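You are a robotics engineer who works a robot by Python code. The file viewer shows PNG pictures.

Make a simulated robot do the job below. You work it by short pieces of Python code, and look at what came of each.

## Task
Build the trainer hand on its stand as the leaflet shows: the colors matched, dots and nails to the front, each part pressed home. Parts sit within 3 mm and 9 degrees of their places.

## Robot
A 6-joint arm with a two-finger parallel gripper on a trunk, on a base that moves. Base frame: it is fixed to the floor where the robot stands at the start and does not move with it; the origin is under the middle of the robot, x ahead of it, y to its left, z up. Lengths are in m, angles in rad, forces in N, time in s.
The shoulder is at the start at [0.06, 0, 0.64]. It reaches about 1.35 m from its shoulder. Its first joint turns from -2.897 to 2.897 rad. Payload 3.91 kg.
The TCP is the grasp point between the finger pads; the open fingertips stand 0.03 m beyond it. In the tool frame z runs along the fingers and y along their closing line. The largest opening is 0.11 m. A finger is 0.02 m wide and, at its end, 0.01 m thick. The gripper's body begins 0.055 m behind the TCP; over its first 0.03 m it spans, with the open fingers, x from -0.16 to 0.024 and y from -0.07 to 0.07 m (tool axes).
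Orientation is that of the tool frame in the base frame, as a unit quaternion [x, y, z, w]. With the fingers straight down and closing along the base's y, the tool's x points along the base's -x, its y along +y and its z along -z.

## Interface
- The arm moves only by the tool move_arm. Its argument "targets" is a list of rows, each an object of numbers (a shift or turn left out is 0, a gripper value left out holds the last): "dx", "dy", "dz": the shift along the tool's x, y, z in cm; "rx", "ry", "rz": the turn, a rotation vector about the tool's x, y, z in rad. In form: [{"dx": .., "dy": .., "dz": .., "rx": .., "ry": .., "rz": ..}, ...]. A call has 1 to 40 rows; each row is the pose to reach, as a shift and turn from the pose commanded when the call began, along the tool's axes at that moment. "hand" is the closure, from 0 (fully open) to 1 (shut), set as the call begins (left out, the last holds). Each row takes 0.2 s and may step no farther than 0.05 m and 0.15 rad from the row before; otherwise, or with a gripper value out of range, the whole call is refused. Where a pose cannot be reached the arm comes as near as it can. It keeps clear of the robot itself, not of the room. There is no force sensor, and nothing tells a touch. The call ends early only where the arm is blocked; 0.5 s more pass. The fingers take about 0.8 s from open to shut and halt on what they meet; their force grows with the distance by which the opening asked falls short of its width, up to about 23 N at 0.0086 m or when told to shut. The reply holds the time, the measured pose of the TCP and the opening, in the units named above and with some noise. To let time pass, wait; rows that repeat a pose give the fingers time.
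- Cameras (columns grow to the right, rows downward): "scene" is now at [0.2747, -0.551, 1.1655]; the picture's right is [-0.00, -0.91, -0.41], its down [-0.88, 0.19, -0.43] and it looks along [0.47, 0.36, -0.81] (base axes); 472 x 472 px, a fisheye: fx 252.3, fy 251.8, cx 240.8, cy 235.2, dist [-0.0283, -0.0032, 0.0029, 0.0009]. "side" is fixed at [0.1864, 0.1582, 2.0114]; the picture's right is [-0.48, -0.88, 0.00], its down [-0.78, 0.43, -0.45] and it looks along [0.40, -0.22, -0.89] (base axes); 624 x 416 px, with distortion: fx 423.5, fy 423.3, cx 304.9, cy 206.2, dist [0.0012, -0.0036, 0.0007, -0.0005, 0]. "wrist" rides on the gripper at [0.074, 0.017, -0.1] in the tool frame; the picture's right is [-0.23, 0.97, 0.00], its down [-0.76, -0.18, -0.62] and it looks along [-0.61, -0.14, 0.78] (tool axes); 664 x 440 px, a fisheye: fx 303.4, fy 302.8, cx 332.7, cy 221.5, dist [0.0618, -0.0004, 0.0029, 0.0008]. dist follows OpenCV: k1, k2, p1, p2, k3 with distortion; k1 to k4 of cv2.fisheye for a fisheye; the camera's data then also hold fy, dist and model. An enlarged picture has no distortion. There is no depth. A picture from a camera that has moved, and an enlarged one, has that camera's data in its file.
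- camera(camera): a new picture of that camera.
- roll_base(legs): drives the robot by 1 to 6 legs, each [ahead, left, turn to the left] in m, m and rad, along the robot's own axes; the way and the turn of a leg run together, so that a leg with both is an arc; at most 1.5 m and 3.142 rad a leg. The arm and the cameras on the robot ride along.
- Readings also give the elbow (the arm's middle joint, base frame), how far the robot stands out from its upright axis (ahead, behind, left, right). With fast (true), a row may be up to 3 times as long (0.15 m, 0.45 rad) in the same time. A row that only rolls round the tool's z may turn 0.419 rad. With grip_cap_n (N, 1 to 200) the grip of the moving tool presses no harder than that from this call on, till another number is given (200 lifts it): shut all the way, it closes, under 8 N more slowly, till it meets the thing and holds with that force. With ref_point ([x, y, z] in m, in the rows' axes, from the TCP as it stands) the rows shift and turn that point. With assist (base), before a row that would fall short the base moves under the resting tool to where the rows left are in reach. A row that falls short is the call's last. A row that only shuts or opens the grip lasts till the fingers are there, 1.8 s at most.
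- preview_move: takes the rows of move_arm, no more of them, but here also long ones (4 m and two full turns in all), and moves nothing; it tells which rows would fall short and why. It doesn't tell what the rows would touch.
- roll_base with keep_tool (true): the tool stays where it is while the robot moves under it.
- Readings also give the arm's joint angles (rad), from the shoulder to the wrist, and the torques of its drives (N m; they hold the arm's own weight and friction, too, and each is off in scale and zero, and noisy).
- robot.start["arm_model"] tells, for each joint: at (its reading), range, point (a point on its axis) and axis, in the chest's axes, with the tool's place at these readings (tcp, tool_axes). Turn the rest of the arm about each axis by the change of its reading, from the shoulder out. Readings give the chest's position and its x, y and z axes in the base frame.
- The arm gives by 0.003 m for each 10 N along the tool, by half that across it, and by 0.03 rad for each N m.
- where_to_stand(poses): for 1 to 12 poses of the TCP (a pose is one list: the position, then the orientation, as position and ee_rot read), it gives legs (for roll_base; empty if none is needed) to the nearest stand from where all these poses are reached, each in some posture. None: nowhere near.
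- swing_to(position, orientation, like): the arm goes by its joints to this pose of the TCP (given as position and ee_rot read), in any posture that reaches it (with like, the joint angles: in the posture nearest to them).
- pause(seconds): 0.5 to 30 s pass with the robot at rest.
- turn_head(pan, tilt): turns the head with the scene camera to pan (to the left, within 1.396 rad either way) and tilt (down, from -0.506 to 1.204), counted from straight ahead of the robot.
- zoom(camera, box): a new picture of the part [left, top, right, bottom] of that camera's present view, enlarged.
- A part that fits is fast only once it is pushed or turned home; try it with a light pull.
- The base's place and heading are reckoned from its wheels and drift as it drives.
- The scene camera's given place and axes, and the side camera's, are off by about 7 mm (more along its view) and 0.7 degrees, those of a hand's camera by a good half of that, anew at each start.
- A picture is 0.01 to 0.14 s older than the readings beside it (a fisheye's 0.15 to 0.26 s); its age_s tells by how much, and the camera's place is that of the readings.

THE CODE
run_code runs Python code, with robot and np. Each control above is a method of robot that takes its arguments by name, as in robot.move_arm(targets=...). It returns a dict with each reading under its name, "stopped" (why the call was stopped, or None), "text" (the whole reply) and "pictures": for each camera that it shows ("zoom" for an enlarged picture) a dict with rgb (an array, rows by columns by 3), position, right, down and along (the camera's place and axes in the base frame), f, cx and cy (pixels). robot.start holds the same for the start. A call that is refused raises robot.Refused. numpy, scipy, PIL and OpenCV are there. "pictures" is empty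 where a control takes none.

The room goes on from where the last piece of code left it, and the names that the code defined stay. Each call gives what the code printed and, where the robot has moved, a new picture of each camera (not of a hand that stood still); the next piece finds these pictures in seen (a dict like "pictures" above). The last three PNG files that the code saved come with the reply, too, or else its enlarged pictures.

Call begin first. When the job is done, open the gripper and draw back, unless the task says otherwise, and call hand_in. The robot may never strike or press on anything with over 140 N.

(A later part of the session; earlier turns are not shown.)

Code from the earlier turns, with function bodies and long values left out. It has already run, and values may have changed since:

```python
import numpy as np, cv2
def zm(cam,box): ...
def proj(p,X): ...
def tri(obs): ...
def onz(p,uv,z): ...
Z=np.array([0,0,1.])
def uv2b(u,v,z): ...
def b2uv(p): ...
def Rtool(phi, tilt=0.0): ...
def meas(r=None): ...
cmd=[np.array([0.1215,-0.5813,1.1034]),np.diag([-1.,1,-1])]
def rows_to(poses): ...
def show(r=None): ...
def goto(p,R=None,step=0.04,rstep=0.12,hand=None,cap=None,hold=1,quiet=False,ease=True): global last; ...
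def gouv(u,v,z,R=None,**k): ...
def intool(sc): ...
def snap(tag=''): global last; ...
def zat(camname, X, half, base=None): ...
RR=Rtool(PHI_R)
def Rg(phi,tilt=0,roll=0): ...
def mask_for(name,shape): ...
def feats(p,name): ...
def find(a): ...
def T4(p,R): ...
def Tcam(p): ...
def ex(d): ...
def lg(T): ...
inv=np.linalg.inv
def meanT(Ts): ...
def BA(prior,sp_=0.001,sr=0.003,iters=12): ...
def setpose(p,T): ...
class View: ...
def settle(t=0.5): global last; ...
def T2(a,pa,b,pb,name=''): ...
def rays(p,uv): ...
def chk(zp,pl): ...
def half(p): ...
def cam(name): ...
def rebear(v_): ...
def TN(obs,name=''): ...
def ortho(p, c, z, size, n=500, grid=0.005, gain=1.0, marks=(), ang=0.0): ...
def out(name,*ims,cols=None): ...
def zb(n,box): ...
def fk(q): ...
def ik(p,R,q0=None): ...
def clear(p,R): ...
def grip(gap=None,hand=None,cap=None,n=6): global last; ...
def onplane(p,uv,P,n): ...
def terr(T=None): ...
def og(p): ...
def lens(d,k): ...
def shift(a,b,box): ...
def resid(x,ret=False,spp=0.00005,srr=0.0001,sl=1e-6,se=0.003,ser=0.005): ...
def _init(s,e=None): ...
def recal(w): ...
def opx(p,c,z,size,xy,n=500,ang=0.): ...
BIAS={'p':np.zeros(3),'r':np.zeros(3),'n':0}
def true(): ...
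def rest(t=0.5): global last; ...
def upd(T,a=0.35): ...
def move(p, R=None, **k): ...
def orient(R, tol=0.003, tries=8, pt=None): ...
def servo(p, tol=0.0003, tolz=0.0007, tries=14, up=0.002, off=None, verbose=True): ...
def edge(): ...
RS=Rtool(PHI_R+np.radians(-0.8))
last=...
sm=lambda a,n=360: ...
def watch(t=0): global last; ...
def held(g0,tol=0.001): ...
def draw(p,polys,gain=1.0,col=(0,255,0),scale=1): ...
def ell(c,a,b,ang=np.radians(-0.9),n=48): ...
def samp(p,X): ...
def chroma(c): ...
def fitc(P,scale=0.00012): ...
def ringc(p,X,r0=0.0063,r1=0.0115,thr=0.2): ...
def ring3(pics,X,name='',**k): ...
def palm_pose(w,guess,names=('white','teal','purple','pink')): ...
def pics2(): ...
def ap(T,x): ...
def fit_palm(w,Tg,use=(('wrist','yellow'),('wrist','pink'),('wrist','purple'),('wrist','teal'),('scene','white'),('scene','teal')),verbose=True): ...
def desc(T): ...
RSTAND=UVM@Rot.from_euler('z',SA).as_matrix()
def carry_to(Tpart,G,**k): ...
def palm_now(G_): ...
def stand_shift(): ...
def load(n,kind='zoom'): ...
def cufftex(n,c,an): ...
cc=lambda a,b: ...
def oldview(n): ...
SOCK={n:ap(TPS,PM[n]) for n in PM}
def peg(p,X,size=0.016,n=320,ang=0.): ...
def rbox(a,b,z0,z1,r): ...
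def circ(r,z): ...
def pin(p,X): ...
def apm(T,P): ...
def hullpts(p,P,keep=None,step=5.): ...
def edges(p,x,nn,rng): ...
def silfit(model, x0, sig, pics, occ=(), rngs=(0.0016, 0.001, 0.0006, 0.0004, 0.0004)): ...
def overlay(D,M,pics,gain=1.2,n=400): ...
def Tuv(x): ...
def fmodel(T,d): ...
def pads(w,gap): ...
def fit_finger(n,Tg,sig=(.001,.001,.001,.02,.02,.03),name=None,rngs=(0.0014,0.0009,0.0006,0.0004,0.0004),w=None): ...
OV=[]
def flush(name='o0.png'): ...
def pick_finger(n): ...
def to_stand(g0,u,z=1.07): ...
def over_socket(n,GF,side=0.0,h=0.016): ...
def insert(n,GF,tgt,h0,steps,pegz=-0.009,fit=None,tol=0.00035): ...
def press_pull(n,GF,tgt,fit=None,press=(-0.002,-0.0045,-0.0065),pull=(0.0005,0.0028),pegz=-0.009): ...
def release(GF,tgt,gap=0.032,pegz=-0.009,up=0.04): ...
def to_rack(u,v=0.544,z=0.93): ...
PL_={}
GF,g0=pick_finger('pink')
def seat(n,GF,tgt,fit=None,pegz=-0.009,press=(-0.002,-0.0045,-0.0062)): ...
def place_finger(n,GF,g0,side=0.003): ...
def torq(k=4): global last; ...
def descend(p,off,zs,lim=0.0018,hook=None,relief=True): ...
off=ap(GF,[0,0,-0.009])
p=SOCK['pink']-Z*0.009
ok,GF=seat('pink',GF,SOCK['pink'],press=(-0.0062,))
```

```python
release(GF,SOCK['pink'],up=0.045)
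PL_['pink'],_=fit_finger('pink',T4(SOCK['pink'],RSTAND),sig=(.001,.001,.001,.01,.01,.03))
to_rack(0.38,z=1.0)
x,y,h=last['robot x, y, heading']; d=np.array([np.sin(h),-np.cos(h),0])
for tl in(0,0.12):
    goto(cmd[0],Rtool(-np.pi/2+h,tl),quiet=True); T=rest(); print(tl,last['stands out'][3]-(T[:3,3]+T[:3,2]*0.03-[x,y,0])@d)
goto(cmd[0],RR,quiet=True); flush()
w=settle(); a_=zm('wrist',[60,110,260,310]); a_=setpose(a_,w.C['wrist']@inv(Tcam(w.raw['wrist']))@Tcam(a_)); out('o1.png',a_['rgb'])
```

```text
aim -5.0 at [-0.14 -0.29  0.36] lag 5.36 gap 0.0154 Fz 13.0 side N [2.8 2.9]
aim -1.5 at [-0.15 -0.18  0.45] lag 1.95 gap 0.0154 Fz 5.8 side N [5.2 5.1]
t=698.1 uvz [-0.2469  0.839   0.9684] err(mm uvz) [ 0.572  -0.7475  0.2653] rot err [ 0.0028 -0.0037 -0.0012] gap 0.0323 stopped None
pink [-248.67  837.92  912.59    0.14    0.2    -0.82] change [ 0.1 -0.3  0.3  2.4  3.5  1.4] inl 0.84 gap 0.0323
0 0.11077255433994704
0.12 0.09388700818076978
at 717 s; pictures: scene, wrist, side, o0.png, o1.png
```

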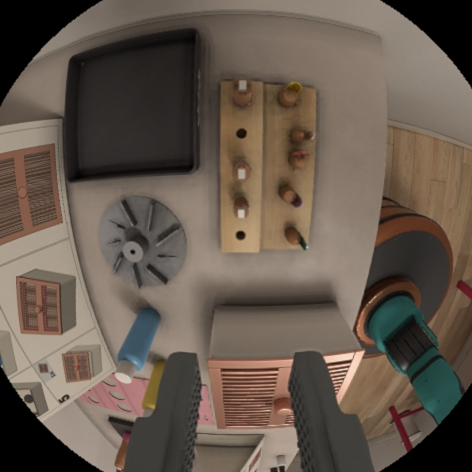

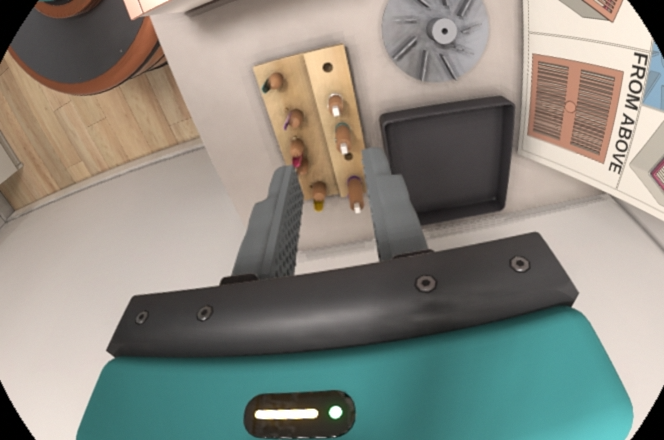

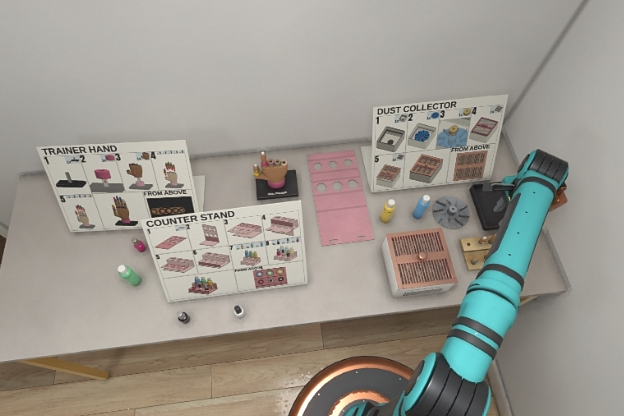

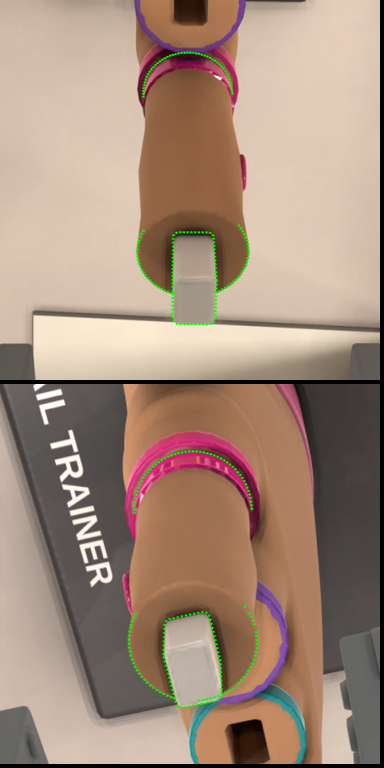

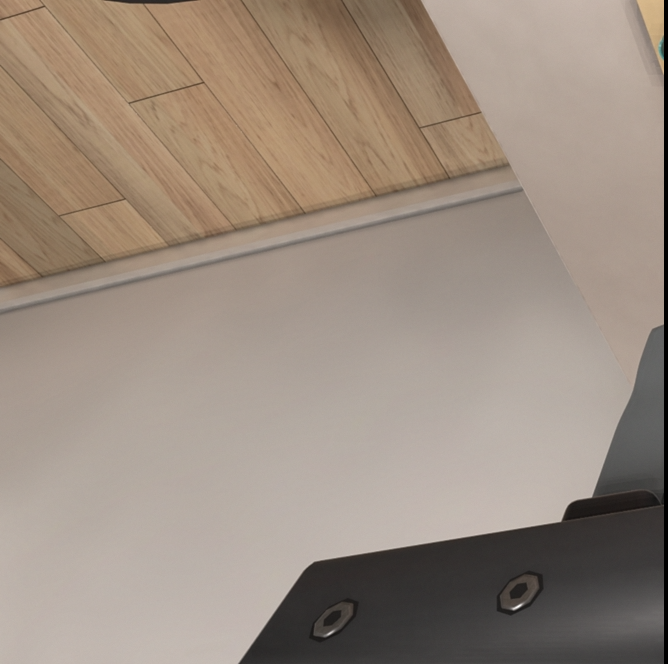

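```python
gouv(0.49,0.544,0.93,RR,quiet=True,step=0.02)
GF,g0=pick_finger('purple'); flush()
```

```text
t=720.8 uvz [0.506  0.5447 0.8903] err(mm uvz) [ 0.1033 -0.907   2.2412] rot err [0.0005 0.0028 0.0008] gap 0.0335 stopped None
orient 0 [-2.2 -1.3  1.6]
purple [505.44 544.18 777.09  -0.02   0.01  -0.07] change [-0.1  0.   0.2 -0.4  0.2 -1.2] inl 0.84 gap 0.0335
servo 2 err uvz [0.24 0.5  0.1 ]
servo 1 err uvz [ 0.19 -0.16  0.09]
t=732.2 uvz [0.5059 0.5452 0.8379] err(mm uvz) [-0.1337  0.3231  0.3407] rot err [-0.0017 -0.0011  0.0008] gap 0.0156 stopped None
purple [505.14 544.44 777.61   0.35   0.05  -0.24] change [-0.3 -0.1  0.5  6.4  0.7 -2.9] inl 0.77 gap 0.0156
purple [504.98 544.14 794.61   0.33   0.09   0.09] change [-0.1  0.   0.2 -0.4  0.7  5.8] inl 0.68 gap 0.0156
at 736 s; pictures: scene, wrist, side, o0.png
```

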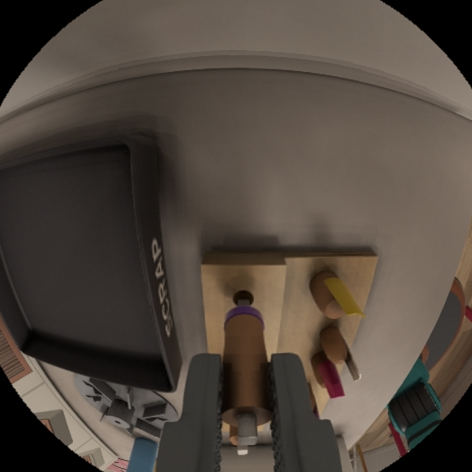

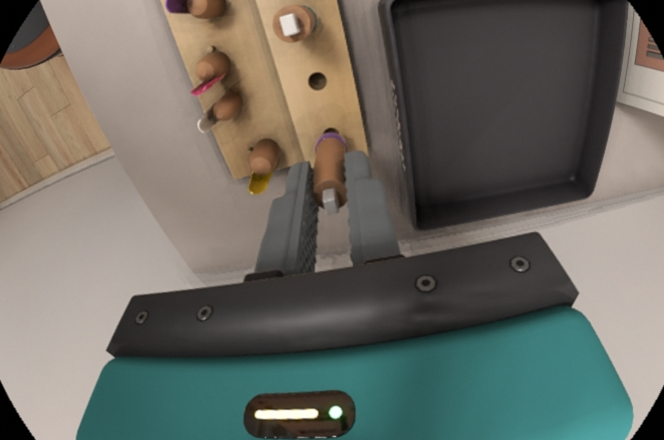

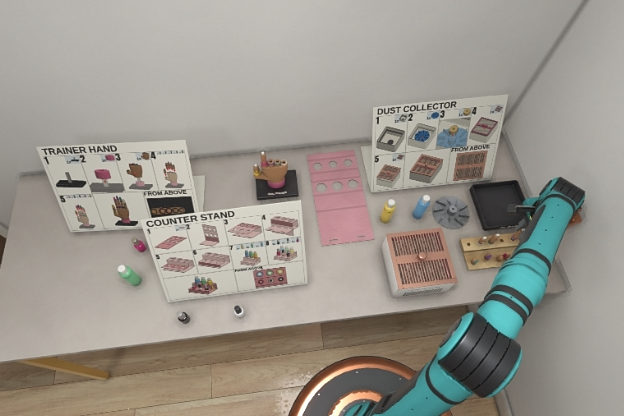

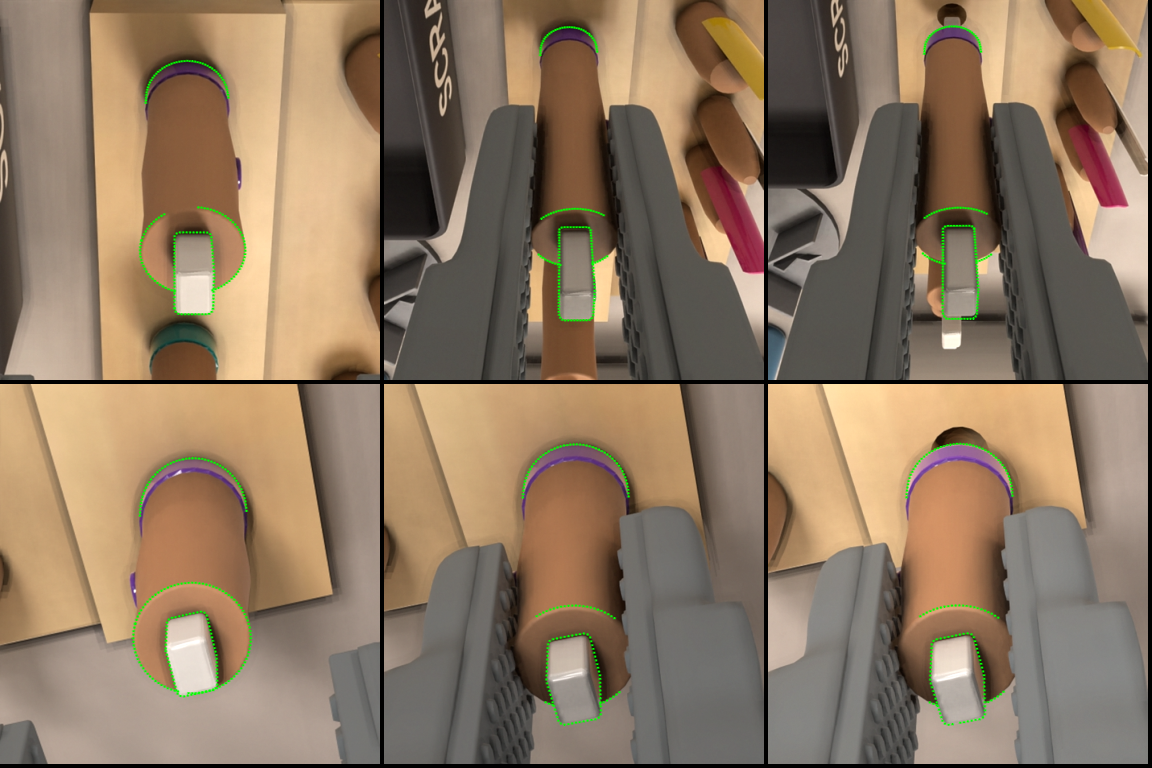

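```python
ok,GF=place_finger('purple',GF,g0,side=0.005); print(ok); flush()
```

```text
orient 0 [ 2.2  0.9 -2.9]
purple [-222.69  838.48  987.15    0.12    0.39   -1.01] change [ 0.4 -0.  -0.2 -0.4  5.8  1.1] inl 0.59 gap 0.0156
purple [-224.36  837.49  931.32    0.12    0.39   -0.85] change [-0.   0.  -0.   0.1  0.   2.6] inl 0.57 gap 0.0156
servo 2 err uvz [-0.28  0.47 -0.23]
servo 17 err uvz [ 0.18  0.12 -0.43]
aim 8.0 at [0.03 0.12 7.18] lag -0.82 gap 0.0156 Fz 0.8 side N [0.  0.5]
aim 6.0 at [0.03 0.11 5.78] lag -0.22 gap 0.0156 Fz 1.6 side N [-0.1  0.6]
aim 3.0 at [ 0.2  -0.38  3.12] lag 0.12 gap 0.0156 Fz 1.3 side N [ 1.3 -0.2]
aim 1.0 at [ 0.07 -0.23  1.29] lag 0.29 gap 0.0156 Fz 0.8 side N [0.4 0. ]
purple [-227.82  837.57  917.47    0.07   -0.02   -0.96] change [-0.2  0.  -0.1 -0.8 -7.5 -1.8] inl 0.71 gap 0.0156
seat error uvz [ 0.29 -0.25  1.22]
aim -2.0 at [ 0.07 -0.13  0.26] lag 2.26 gap 0.0156 Fz 6.1 side N [ 1.6 -1. ]
aim -4.5 at [ 0.03 -0.11  0.32] lag 4.82 gap 0.0156 Fz 12.9 side N [ 2.9 -1.5]
aim -6.2 at [ 0.06 -0.09 -0.07] lag 6.13 gap 0.0156 Fz 17.4 side N [ 1.  -1.5]
purple [-226.77  837.59  916.73    0.15   -1.47   -1.01] change [ -0.1   0.    0.5  -2.2 -26.6  -0.7] inl 0.59 gap 0.0156
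pressed: seat error [ 1.34 -0.23  0.48]
aim 1.1 at [ 0.16 -0.12 -0.1 ] lag -1.22 gap 0.0156 Fz 0.0 side N [2.1 0.1]
aim -0.9 at [ 0.09 -0.11 -0.02] lag 0.85 gap 0.0156 Fz 3.8 side N [0.9 0.1]
aim 1.2 at [0.04 0.23 0.02] lag -1.21 gap 0.0156 Fz 0.1 side N [-1.6  3.7]
aim -0.9 at [ 0.1  -0.15 -0.09] lag 0.78 gap 0.0156 Fz 4.2 side N [-2.2  1.7]
rise under pull [-0.03  0.09]
True
at 815 s; pictures: scene, wrist, side, o0.png
```

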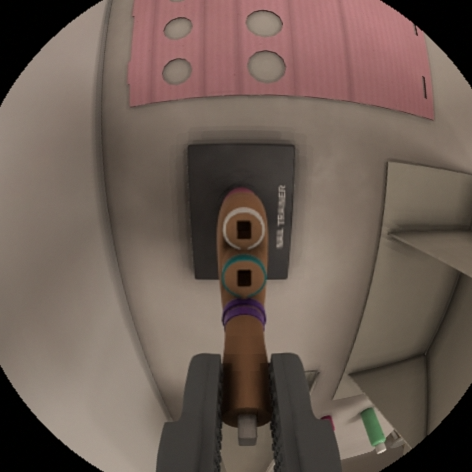

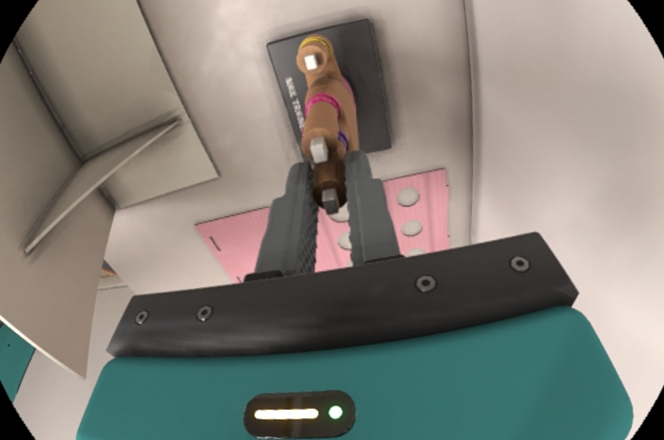

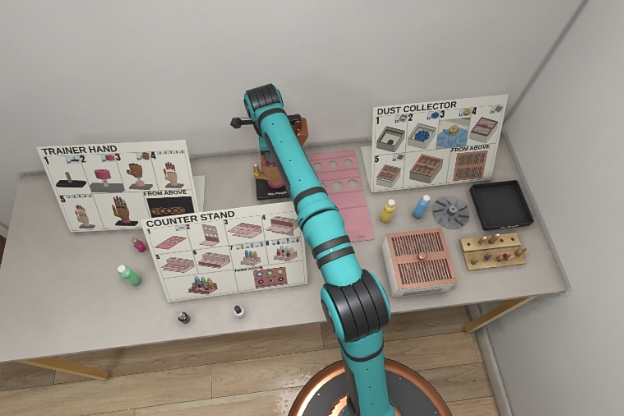

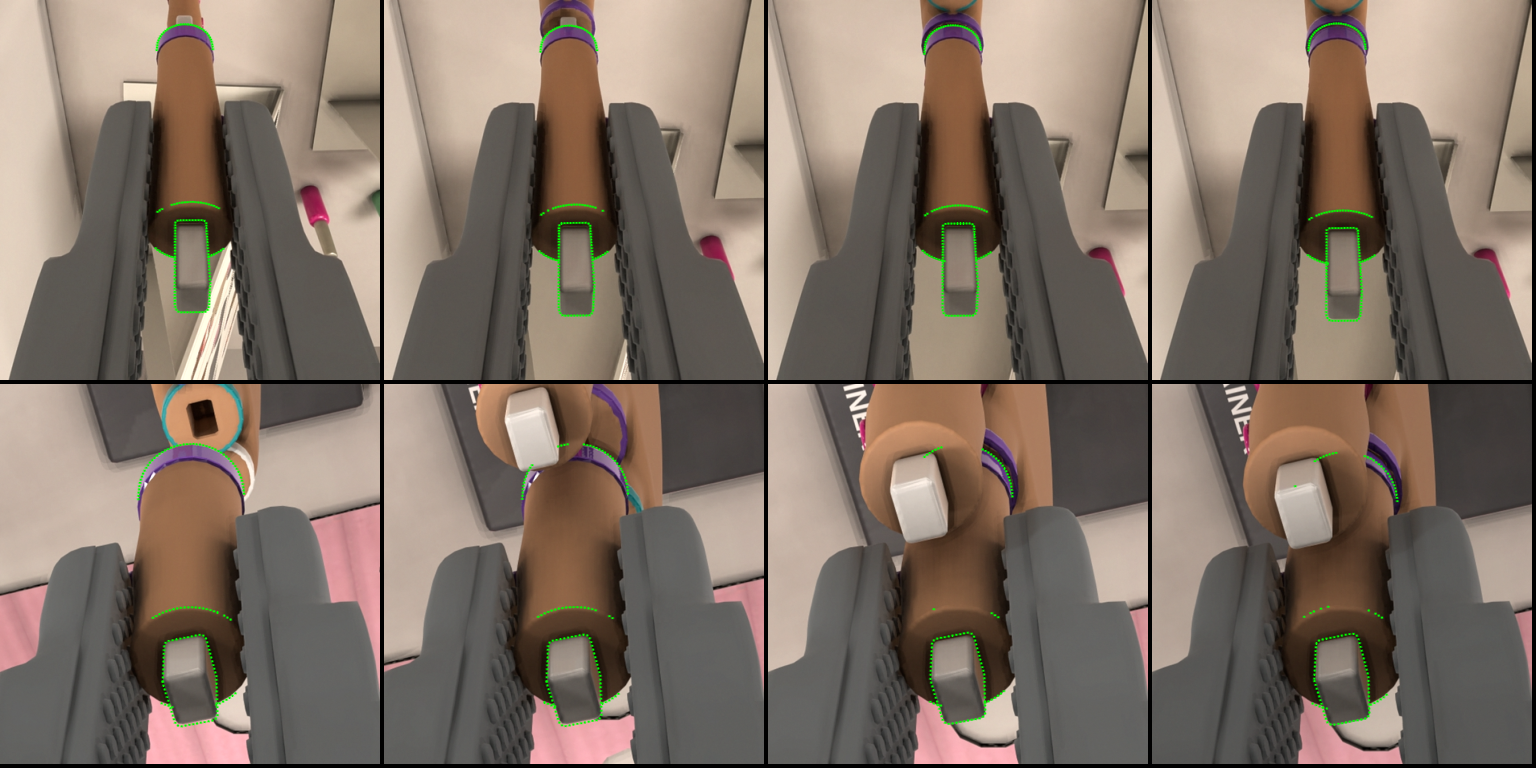

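```python
def pulltest(amounts=(0.0014,0.0018)):
    p=true()[:3,3].copy(); o=np.zeros(3); rs=[]
    for a in amounts:
        descend(p,o,[a],lim=0.03); rs.append(true()[2,3]-p[2]); descend(p,o,[-0.001],lim=0.03)
    print('rise under pull',(np.array(rs)*1000).round(2)); return max(rs)<0.0003
def release(gap=0.032,up=0.045,press=0.005):
    p=true()[:3,3].copy(); descend(p,np.zeros(3),[-press,-0.0015],lim=0.03); grip(gap,n=6); goto(cmd[0]+Z*up,step=0.006,quiet=True); rest()
ok=pulltest((0.0017,0.0019)); assert ok
release()
PL_['purple'],_=fit_finger('purple',T4(SOCK['purple']+Z*0.0003,RSTAND),sig=(.001,.001,.001,.004,.004,.03))
to_rack(0.433,z=0.94)
GF,g0=pick_finger('teal'); flush()
```

```text
aim 1.7 at [-0.03  0.08 -0.02] lag -1.72 gap 0.0156 Fz 0.1 side N [-2.6  1.3]
aim -1.0 at [ 0.02 -0.24  0.  ] lag 1.00 gap 0.0156 Fz 5.4 side N [-1.7 -2.3]
aim 1.9 at [ 0.1  -0.29  0.01] lag -1.89 gap 0.0156 Fz 1.0 side N [ 0.2 -3. ]
aim -1.0 at [ 0.09 -0.03  0.01] lag 1.01 gap 0.0156 Fz 4.4 side N [ 0.4 -0.5]
rise under pull [-0.02  0.01]
aim -5.0 at [-0.13 -0.03 -0.04] lag 4.96 gap 0.0156 Fz 13.1 side N [-2.3  0.1]
aim -1.5 at [ 0.01 -0.   -0.03] lag 1.47 gap 0.0156 Fz 6.7 side N [-0.5  0.5]
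t=826.3 uvz [-0.227   0.8387  0.9767] err(mm uvz) [-0.2177  0.4327  1.9659] rot err [ 0.0003 -0.0006 -0.0022] gap 0.032 stopped None
purple [-228.12  837.65  916.69    0.08    0.03   -1.55] change [  0.   -0.2   0.1   1.3   0.6 -11.4] inl 0.83 gap 0.032
t=842.2 uvz [0.4329 0.5452 0.8837] err(mm uvz) [-0.8114 -0.087   0.0401] rot err [-0.0005 -0.0028 -0.002 ] gap 0.0337 stopped None
orient 0 [ 2.4  2.4 -1.7]
teal [433.44 544.4  777.12   0.05  -0.02  -0.15] change [ 0.4  0.   0.4  0.8 -0.3 -2.7] inl 0.81 gap 0.0337
servo 1 err uvz [0.58 0.33 0.24]
servo 2 err uvz [-0.12 -0.06 -0.56]
t=853.3 uvz [0.4322 0.5442 0.8361] err(mm uvz) [-1.1306 -0.7205  2.0952] rot err [ 0.0017  0.0011 -0.002 ] gap 0.0146 stopped None
teal [433.13 544.44 777.18  -0.05   0.39  -0.56] change [ 0.   0.1  0.1 -1.7  7.1 -7.1] inl 0.76 gap 0.0146
teal [433.13 544.41 793.53  -0.09   0.36  -0.27] change [-0.2  0.   0.2 -0.6 -1.5  5.1] inl 0.65 gap 0.0146
at 857 s; pictures: scene, wrist, side, o0.png
```

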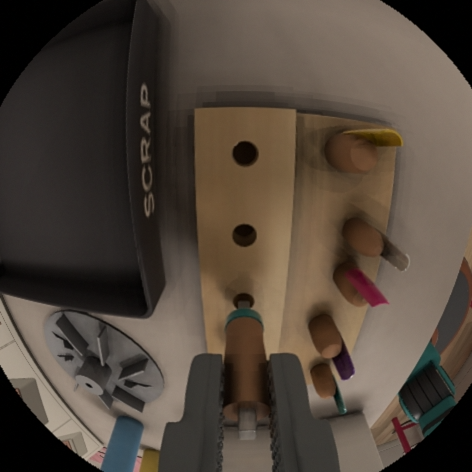

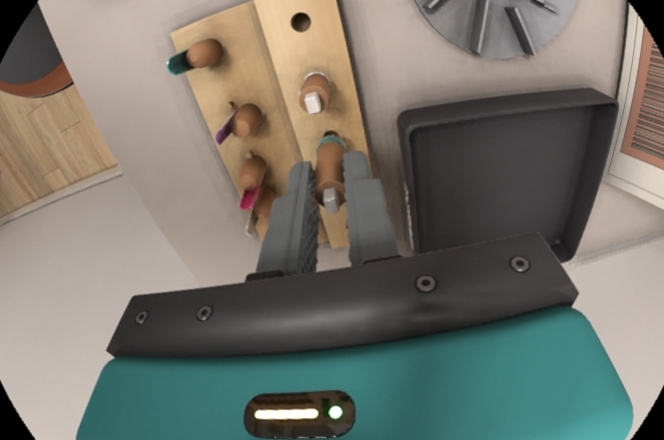

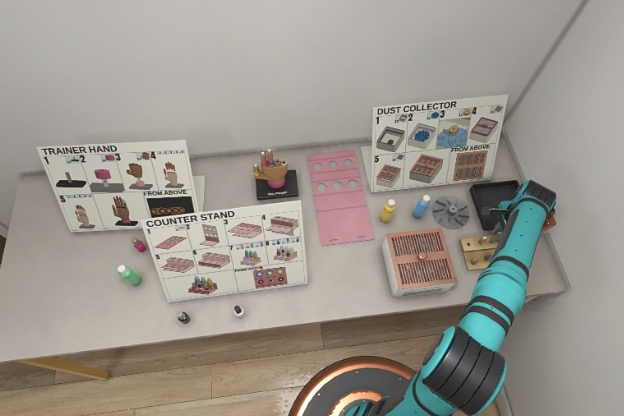

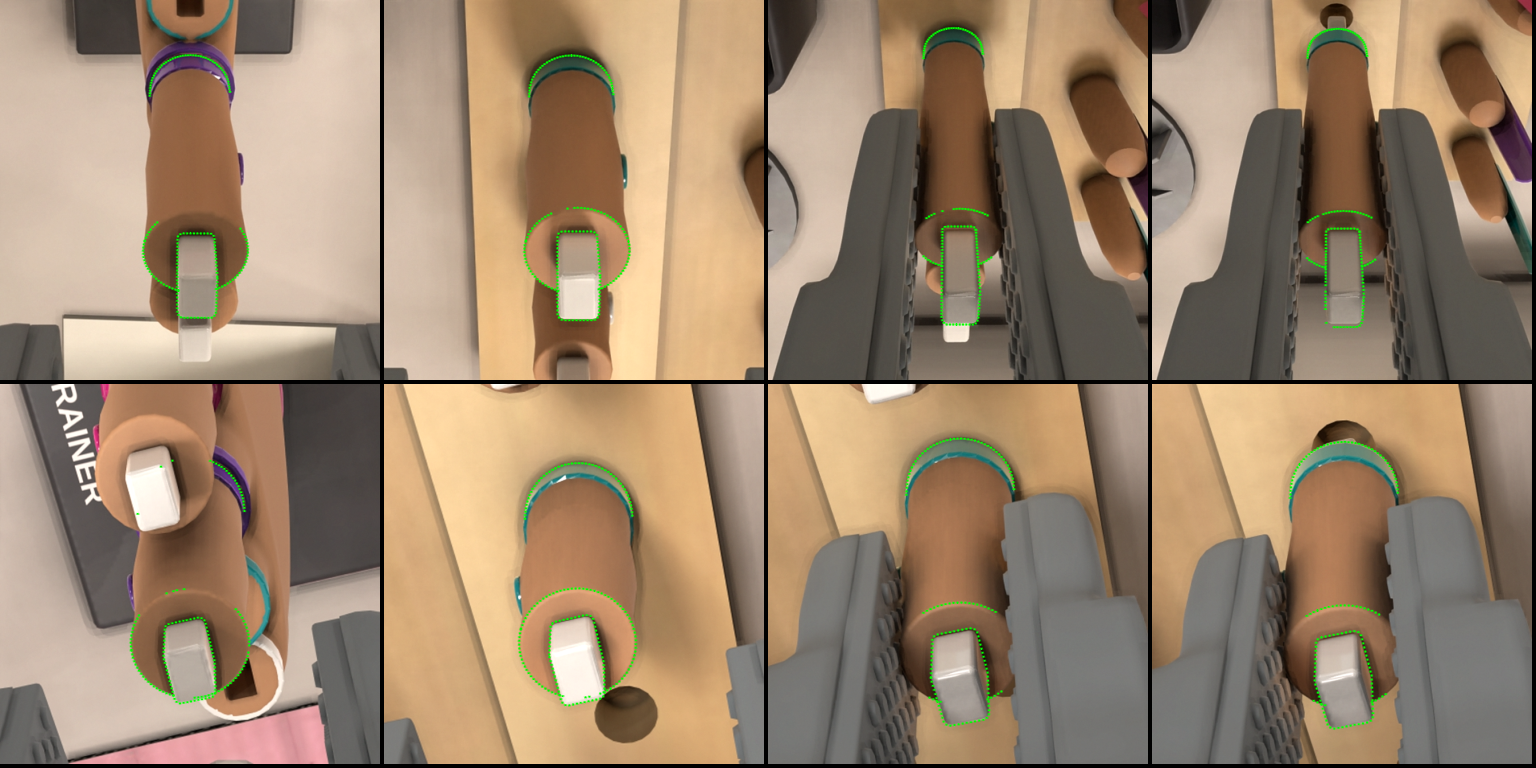

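```python
def fz(tq): return ((tq[1]+46.6)/0.81+(tq[3]+23.1)/0.53)/2
def pulltest(base,need=2.2):
    p=true()[:3,3].copy(); o=np.zeros(3); res=None
    for a in(0.0011,0.0015,0.0018,0.0021,0.0024,0.0024):
        descend(p,o,[a],lim=0.03); F=fz(torq(5))-base; rise=true()[2,3]-p[2]; print('   pull %.1f N, rise %.2f mm'%(-F,rise*1000))
        descend(p,o,[-0.001],lim=0.03)
        if rise>0.0003: return False
        if F<-need: return True
    return None
def place_finger(n,GF,g0,side=0.005):
    to_stand(g0,b2uv(SOCK[n])[0]+side,1.07)
    GF=over_socket(n,GF,side=side); off=ap(GF,[0,0,-0.009]); p=SOCK[n]-Z*0.009
    servo(p+Z*0.014,off=off,tol=0.001,tolz=0.0012)
    servo(p+Z*0.0112,off=off,tol=0.00035,tolz=0.0007,tries=25); base=fz(torq(6)); print('base',base)
    if not descend(p,off,[0.008,0.006,0.003,0.001],lim=0.0022): return False,base
    descend(p,off,[-0.002,-0.0045,-0.0055],lim=0.03); T=true(); z=(T[:3,3]+T[:3,:3]@off-p)[2]
    return abs(z)<0.0008 and pulltest(base),base
ok,base=place_finger('teal',GF,g0); print(ok); flush()
```

```text
orient 0 [-2.8 -2.8  2.5]
teal [-203.03  836.84  982.37   -0.16   -0.29   -0.65] change [ 0.1 -0.  -0.1  0.  -2.4  2. ] inl 0.60 gap 0.0146
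teal [-203.38  836.2   928.24    0.06   -0.54   -1.15] change [-0.   0.  -0.   3.9 -4.2 -8.8] inl 0.61 gap 0.0146
servo 0 err uvz [-0.58 -0.04  0.5 ]
servo 10 err uvz [ 0.22 -0.16 -0.4 ]
base 1.0844786085876235
aim 8.0 at [0.37 0.41 7.5 ] lag -0.50 gap 0.0146 Fz 0.9 side N [0.3 0.8]
aim 6.0 at [-0.14 -0.15  6.12] lag 0.12 gap 0.0146 Fz 1.3 side N [-0.8 -0.4]
aim 3.0 at [-0.18 -0.23  3.93] lag 0.93 gap 0.0146 Fz 2.4 side N [-2.  -2.4]
aim 1.0 at [-0.21 -0.27  2.08] lag 1.08 gap 0.0146 Fz 3.0 side N [-2.6 -2.5]
aim -2.0 at [ 0.21 -0.    0.54] lag 2.54 gap 0.0146 Fz 5.9 side N [-2.2 -1.4]
aim -4.5 at [0.2  0.02 0.47] lag 4.97 gap 0.0146 Fz 11.5 side N [-2.6 -0.7]
aim -5.5 at [0.24 0.13 0.47] lag 5.97 gap 0.0146 Fz 12.6 side N [-0.2  2.5]
aim 1.1 at [-0.02  0.26  0.11] lag -0.99 gap 0.0146 Fz -3.0 side N [-0.   2.7]
   pull 3.9 N, rise 0.10 mm
aim -1.0 at [-0.01  0.    0.02] lag 1.02 gap 0.0146 Fz 2.2 side N [0.2 1.7]
True
at 920 s; pictures: scene, wrist, side, o0.png
```

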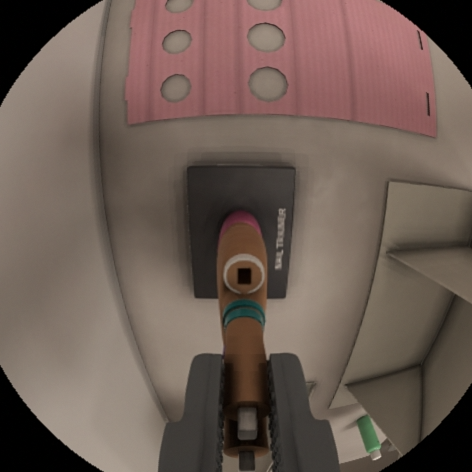

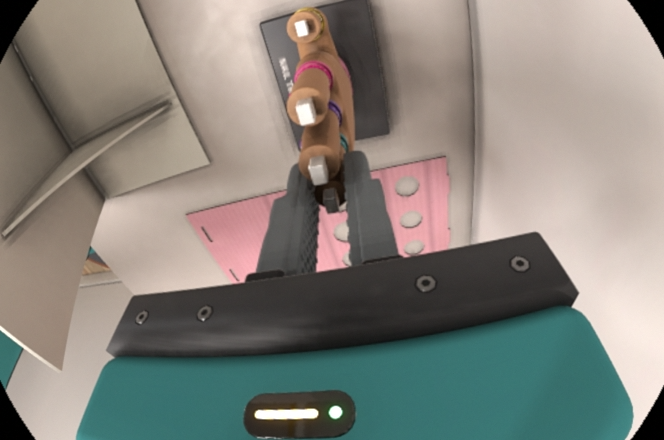

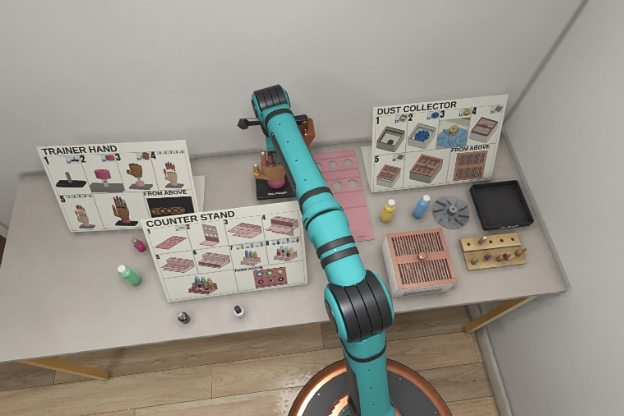

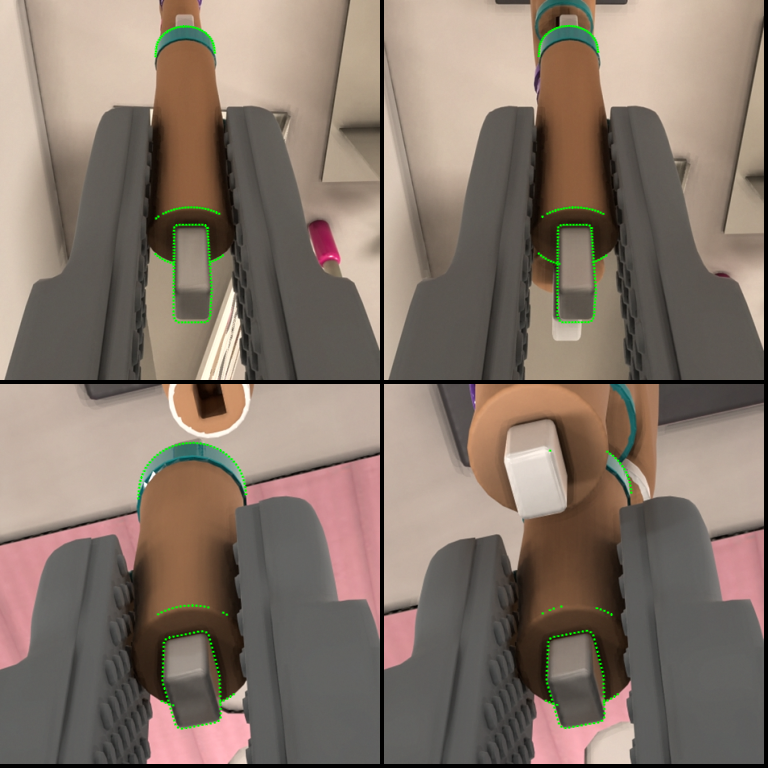

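```python
release()
PL_['teal'],_=fit_finger('teal',T4(SOCK['teal']+Z*0.0003,RSTAND),sig=(.001,.001,.001,.004,.004,.03))
to_rack(0.3975,z=0.94)
GF,g0=pick_finger('white'); flush()
```

```text
aim -5.0 at [ 0.1  -0.19 -0.06] lag 4.94 gap 0.0146 Fz 11.4 side N [ 0.3 -0. ]
aim -1.5 at [ 0.03 -0.05  0.02] lag 1.52 gap 0.0146 Fz 4.3 side N [0.  0.6]
t=925.2 uvz [-0.2074  0.8379  0.97  ] err(mm uvz) [ 0.1797 -0.7886  0.6553] rot err [-0.0008  0.0044  0.0021] gap 0.0317 stopped None
teal [-207.6   837.46  912.7     0.12   -0.06   -0.84] change [-0.  -0.1  0.1  2.  -1.   1. ] inl 0.84 gap 0.0317
t=940.1 uvz [0.399  0.5457 0.8734] err(mm uvz) [ 1.1092 -0.0709  0.9296] rot err [-0.0028  0.0005 -0.002 ] gap 0.0338 stopped None
orient 0 [-0.4 -3.8 -1.5]
white [397.4  544.4  777.03   0.02  -0.02   0.04] change [-0.  -0.  -0.   0.3 -0.4  0.8] inl 0.88 gap 0.0338
servo 0 err uvz [-0.24 -0.12  0.57]
servo 9 err uvz [ 0.35  0.01 -0.73]
t=962.4 uvz [0.3979 0.5447 0.8297] err(mm uvz) [0.6502 0.0137 1.5208] rot err [0.0022 0.0039 0.0008] gap 0.0132 stopped None
white [397.52 544.07 777.04   0.28  -0.09  -0.09] change [ 0.1 -0.5  0.   4.6 -1.2 -2.4] inl 0.81 gap 0.0132
white [397.25 543.79 793.24   0.34   0.09   0.48] change [-0.1  0.   0.1  0.6  2.6 10. ] inl 0.68 gap 0.0132
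at 966 s; pictures: scene, wrist, side, o0.png
```

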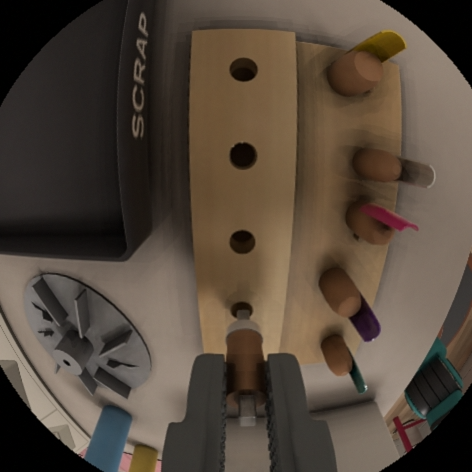

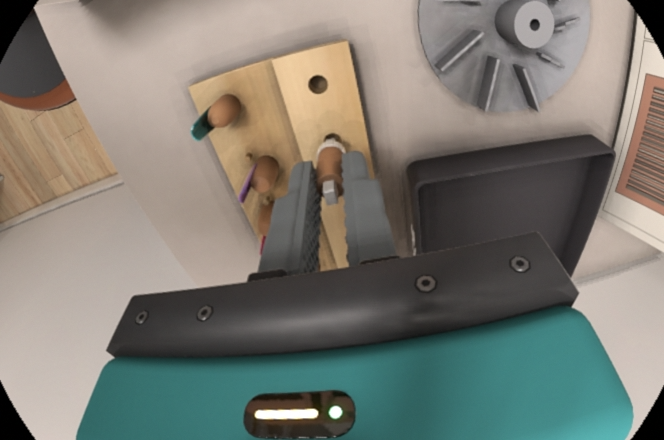

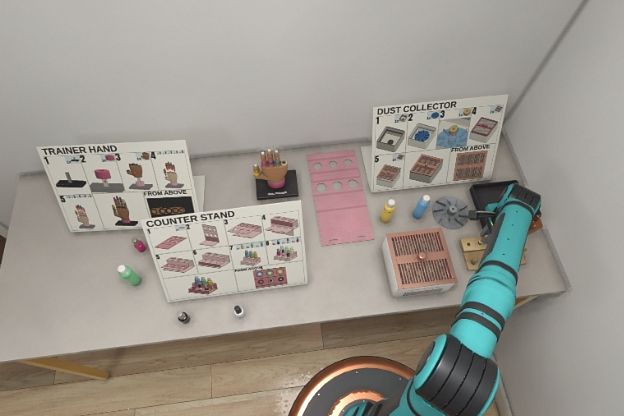

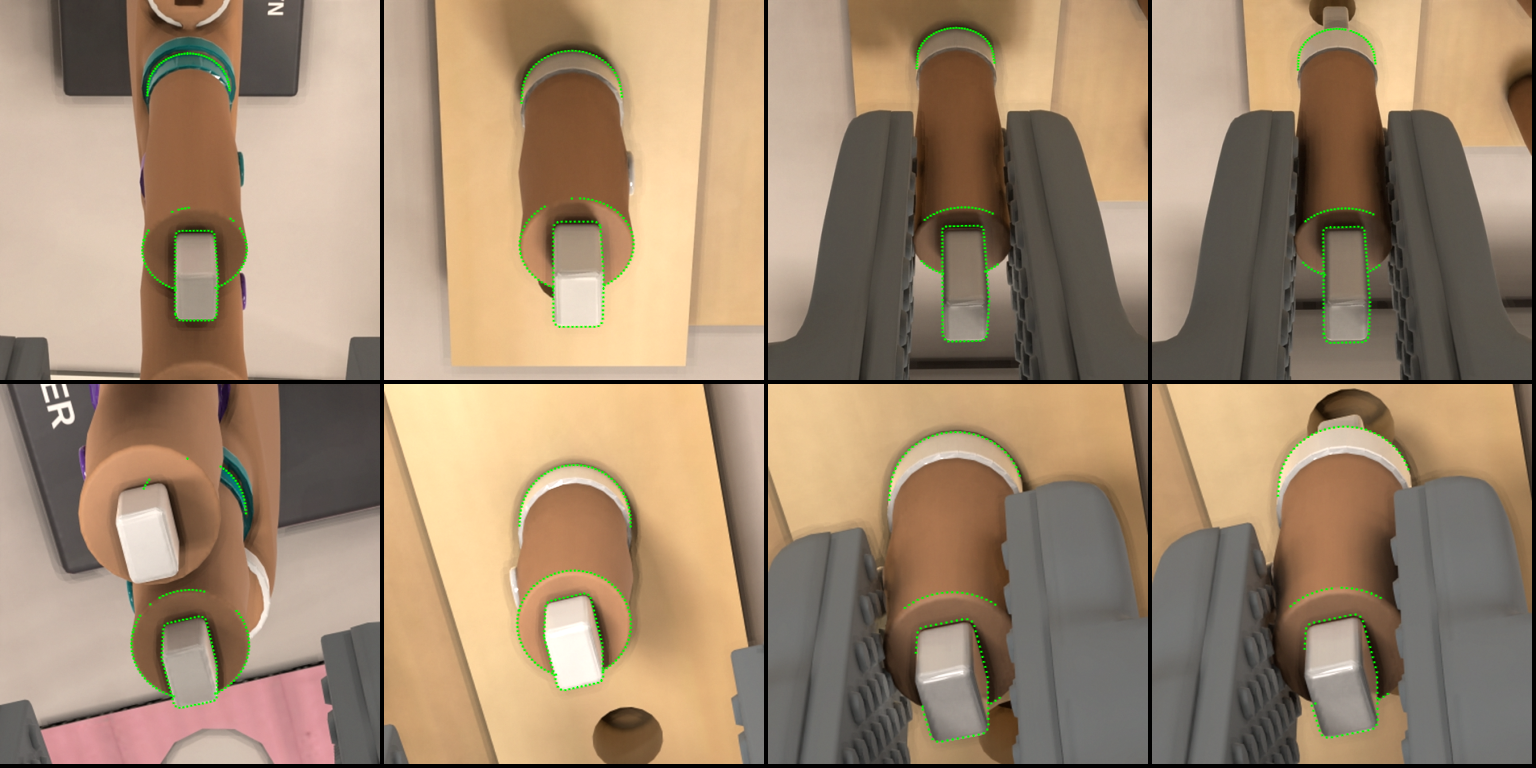

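```python
ok,base=place_finger('white',GF,g0); print(ok); flush()
```

```text
orient 0 [-2.9  1.6 -1.3]
white [-182.74  837.56  975.21   -0.44    0.09   -1.48] change [ 0.1  0.  -0.2 -4.9 -0.1 -8.9] inl 0.71 gap 0.0132
white [-180.98  837.11  920.17   -0.42   -0.48   -1.58] change [-0.1  0.   0.2  0.8 -9.9 -1.6] inl 0.74 gap 0.0132
servo 1 err uvz [-0.41 -0.33 -0.38]
servo 0 err uvz [-0.23 -0.26  0.02]
base 0.7437883376038575
aim 8.0 at [ 0.17 -0.37  8.14] lag 0.14 gap 0.0132 Fz 1.8 side N [ 0.1 -1.8]
aim 6.0 at [-0.06 -0.26  5.8 ] lag -0.20 gap 0.0132 Fz 1.8 side N [-1.2 -0.2]
aim 3.0 at [0.25 0.14 1.93] lag -1.07 gap 0.0132 Fz 1.3 side N [0.3 0.2]
aim 1.0 at [-0.06 -0.17  0.34] lag -0.66 gap 0.0132 Fz 1.6 side N [ 0.1 -0.3]
aim -2.0 at [ 0.19 -0.11  0.49] lag 2.49 gap 0.0132 Fz 9.3 side N [-1.7  0.9]
aim -4.5 at [ 0.26 -0.12  0.47] lag 4.97 gap 0.0132 Fz 14.1 side N [-2.   0.6]
aim -5.5 at [ 0.28 -0.19  0.38] lag 5.88 gap 0.0132 Fz 16.4 side N [-2.   0.2]
aim 1.1 at [ 0.06 -0.07 -0.02] lag -1.12 gap 0.0132 Fz -2.7 side N [ 1.4 -2.6]
   pull 3.4 N, rise -0.01 mm
aim -1.0 at [-0.06  0.12 -0.03] lag 0.97 gap 0.0132 Fz 4.3 side N [-1.9  0.2]
True
at 1014 s; pictures: scene, wrist, side, o0.png
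```

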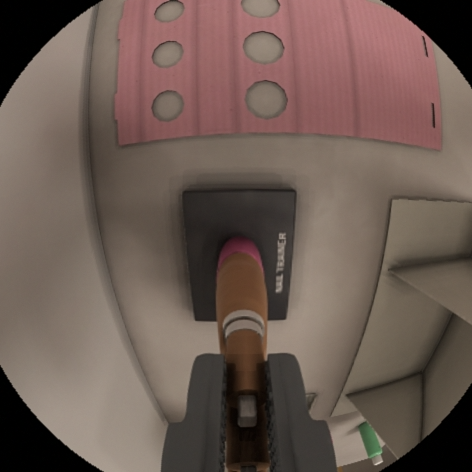

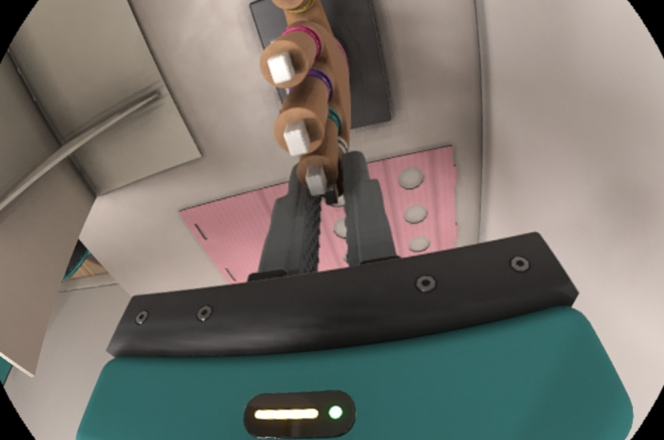

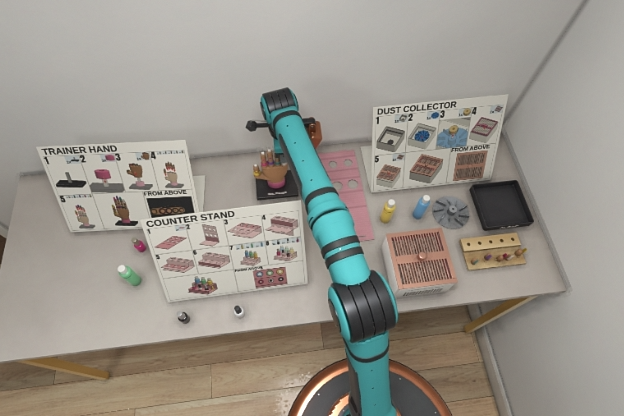

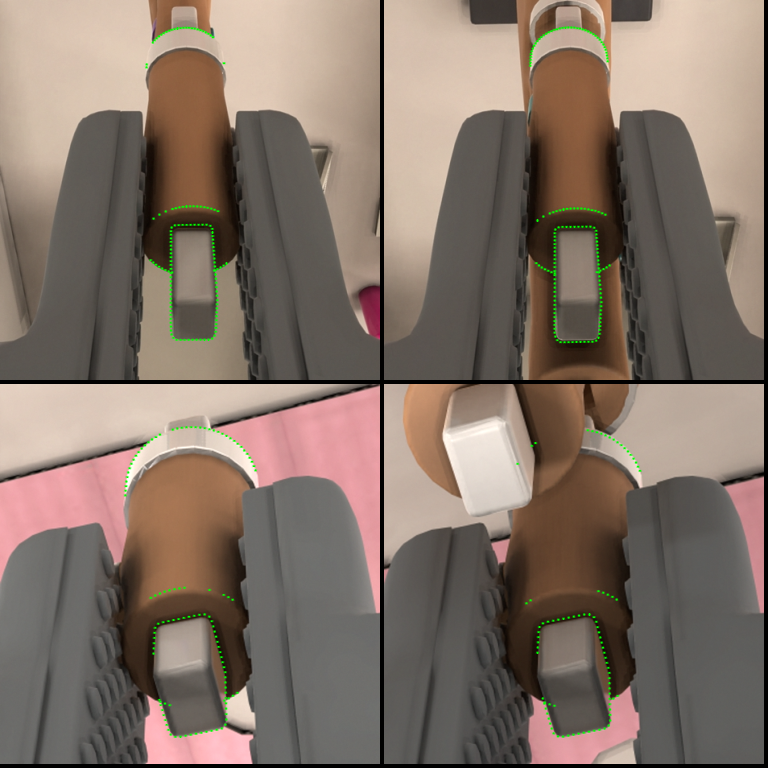

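```python
release(up=0.06)
grip(0.07,n=3)
gouv(-0.225,0.838,1.035,RS,quiet=True,step=0.015); w=settle()
PL_['white']=T4(SOCK['white']+Z*0.0003,RSTAND)
for n in('pink','purple','teal','white'): PL_[n],_=fit_finger(n,T4(SOCK[n]+Z*0.0003,RSTAND),sig=(.001,.001,.001,.002,.002,.03),w=w)
flush()
to_rack(0.42,v=0.50,z=0.93)
TIP0={'teal':(0.361,0.487),'purple':(0.405,0.492),'pink':(0.445,0.484),'white':(0.47,0.487),'yellow':(0.51,0.493)}
TV=[]
def tipviews(names=TIP0):
    w=settle(); w.t={n:(w.zs('scene',uv2b(*TIP0[n],0.785),0.05),w.zs('wrist',uv2b(*TIP0[n],0.785),0.05)) for n in names}; TV.append(w); return w
gouv(0.42,0.49,0.88,RR,quiet=True,step=0.02); w=tipviews()
out('o1.png',*[sm(w.t[n][k]['rgb'],310) for k in(0,1) for n in TIP0],cols=5)
```

```text
aim -5.0 at [ 0.06 -0.14  0.03] lag 5.03 gap 0.0132 Fz 13.6 side N [-2.4 -0.5]
aim -1.5 at [ 0.15 -0.03 -0.03] lag 1.47 gap 0.0132 Fz 4.2 side N [-0.1  0.9]
t=1019.7 uvz [-0.1879  0.8385  0.9558] err(mm uvz) [-0.4388  0.2314  1.1424] rot err [ 0.0028  0.001  -0.0025] gap 0.0322 stopped None
t=1024.1 uvz [-0.1875  0.8376  1.0149] err(mm uvz) [ 0.0231 -0.6612  0.2424] rot err [ 0.0028  0.001  -0.0025] gap 0.0702 stopped None
pink [-248.74  837.89  912.68    0.06    0.11   -0.61] change [-0.  -0.3  0.1  1.1  2.   5.1] inl 0.87 gap 0.0702
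purple [-228.12  837.69  916.74    0.11    0.05   -1.47] change [ 0.  -0.2  0.2  1.9  0.8 -9.9] inl 0.83 gap 0.0702
teal [-207.55  837.41  912.74    0.08   -0.05   -0.45] change [ 0.  -0.1  0.2  1.4 -0.9  7.8] inl 0.84 gap 0.0702
white [-188.11  837.1   904.68    0.04   -0.1    -1.28] change [-0.1 -0.1  0.1  0.7 -1.7 -6.6] inl 0.87 gap 0.0702
at 1037 s; pictures: scene, wrist, side, o0.png, o1.png
```

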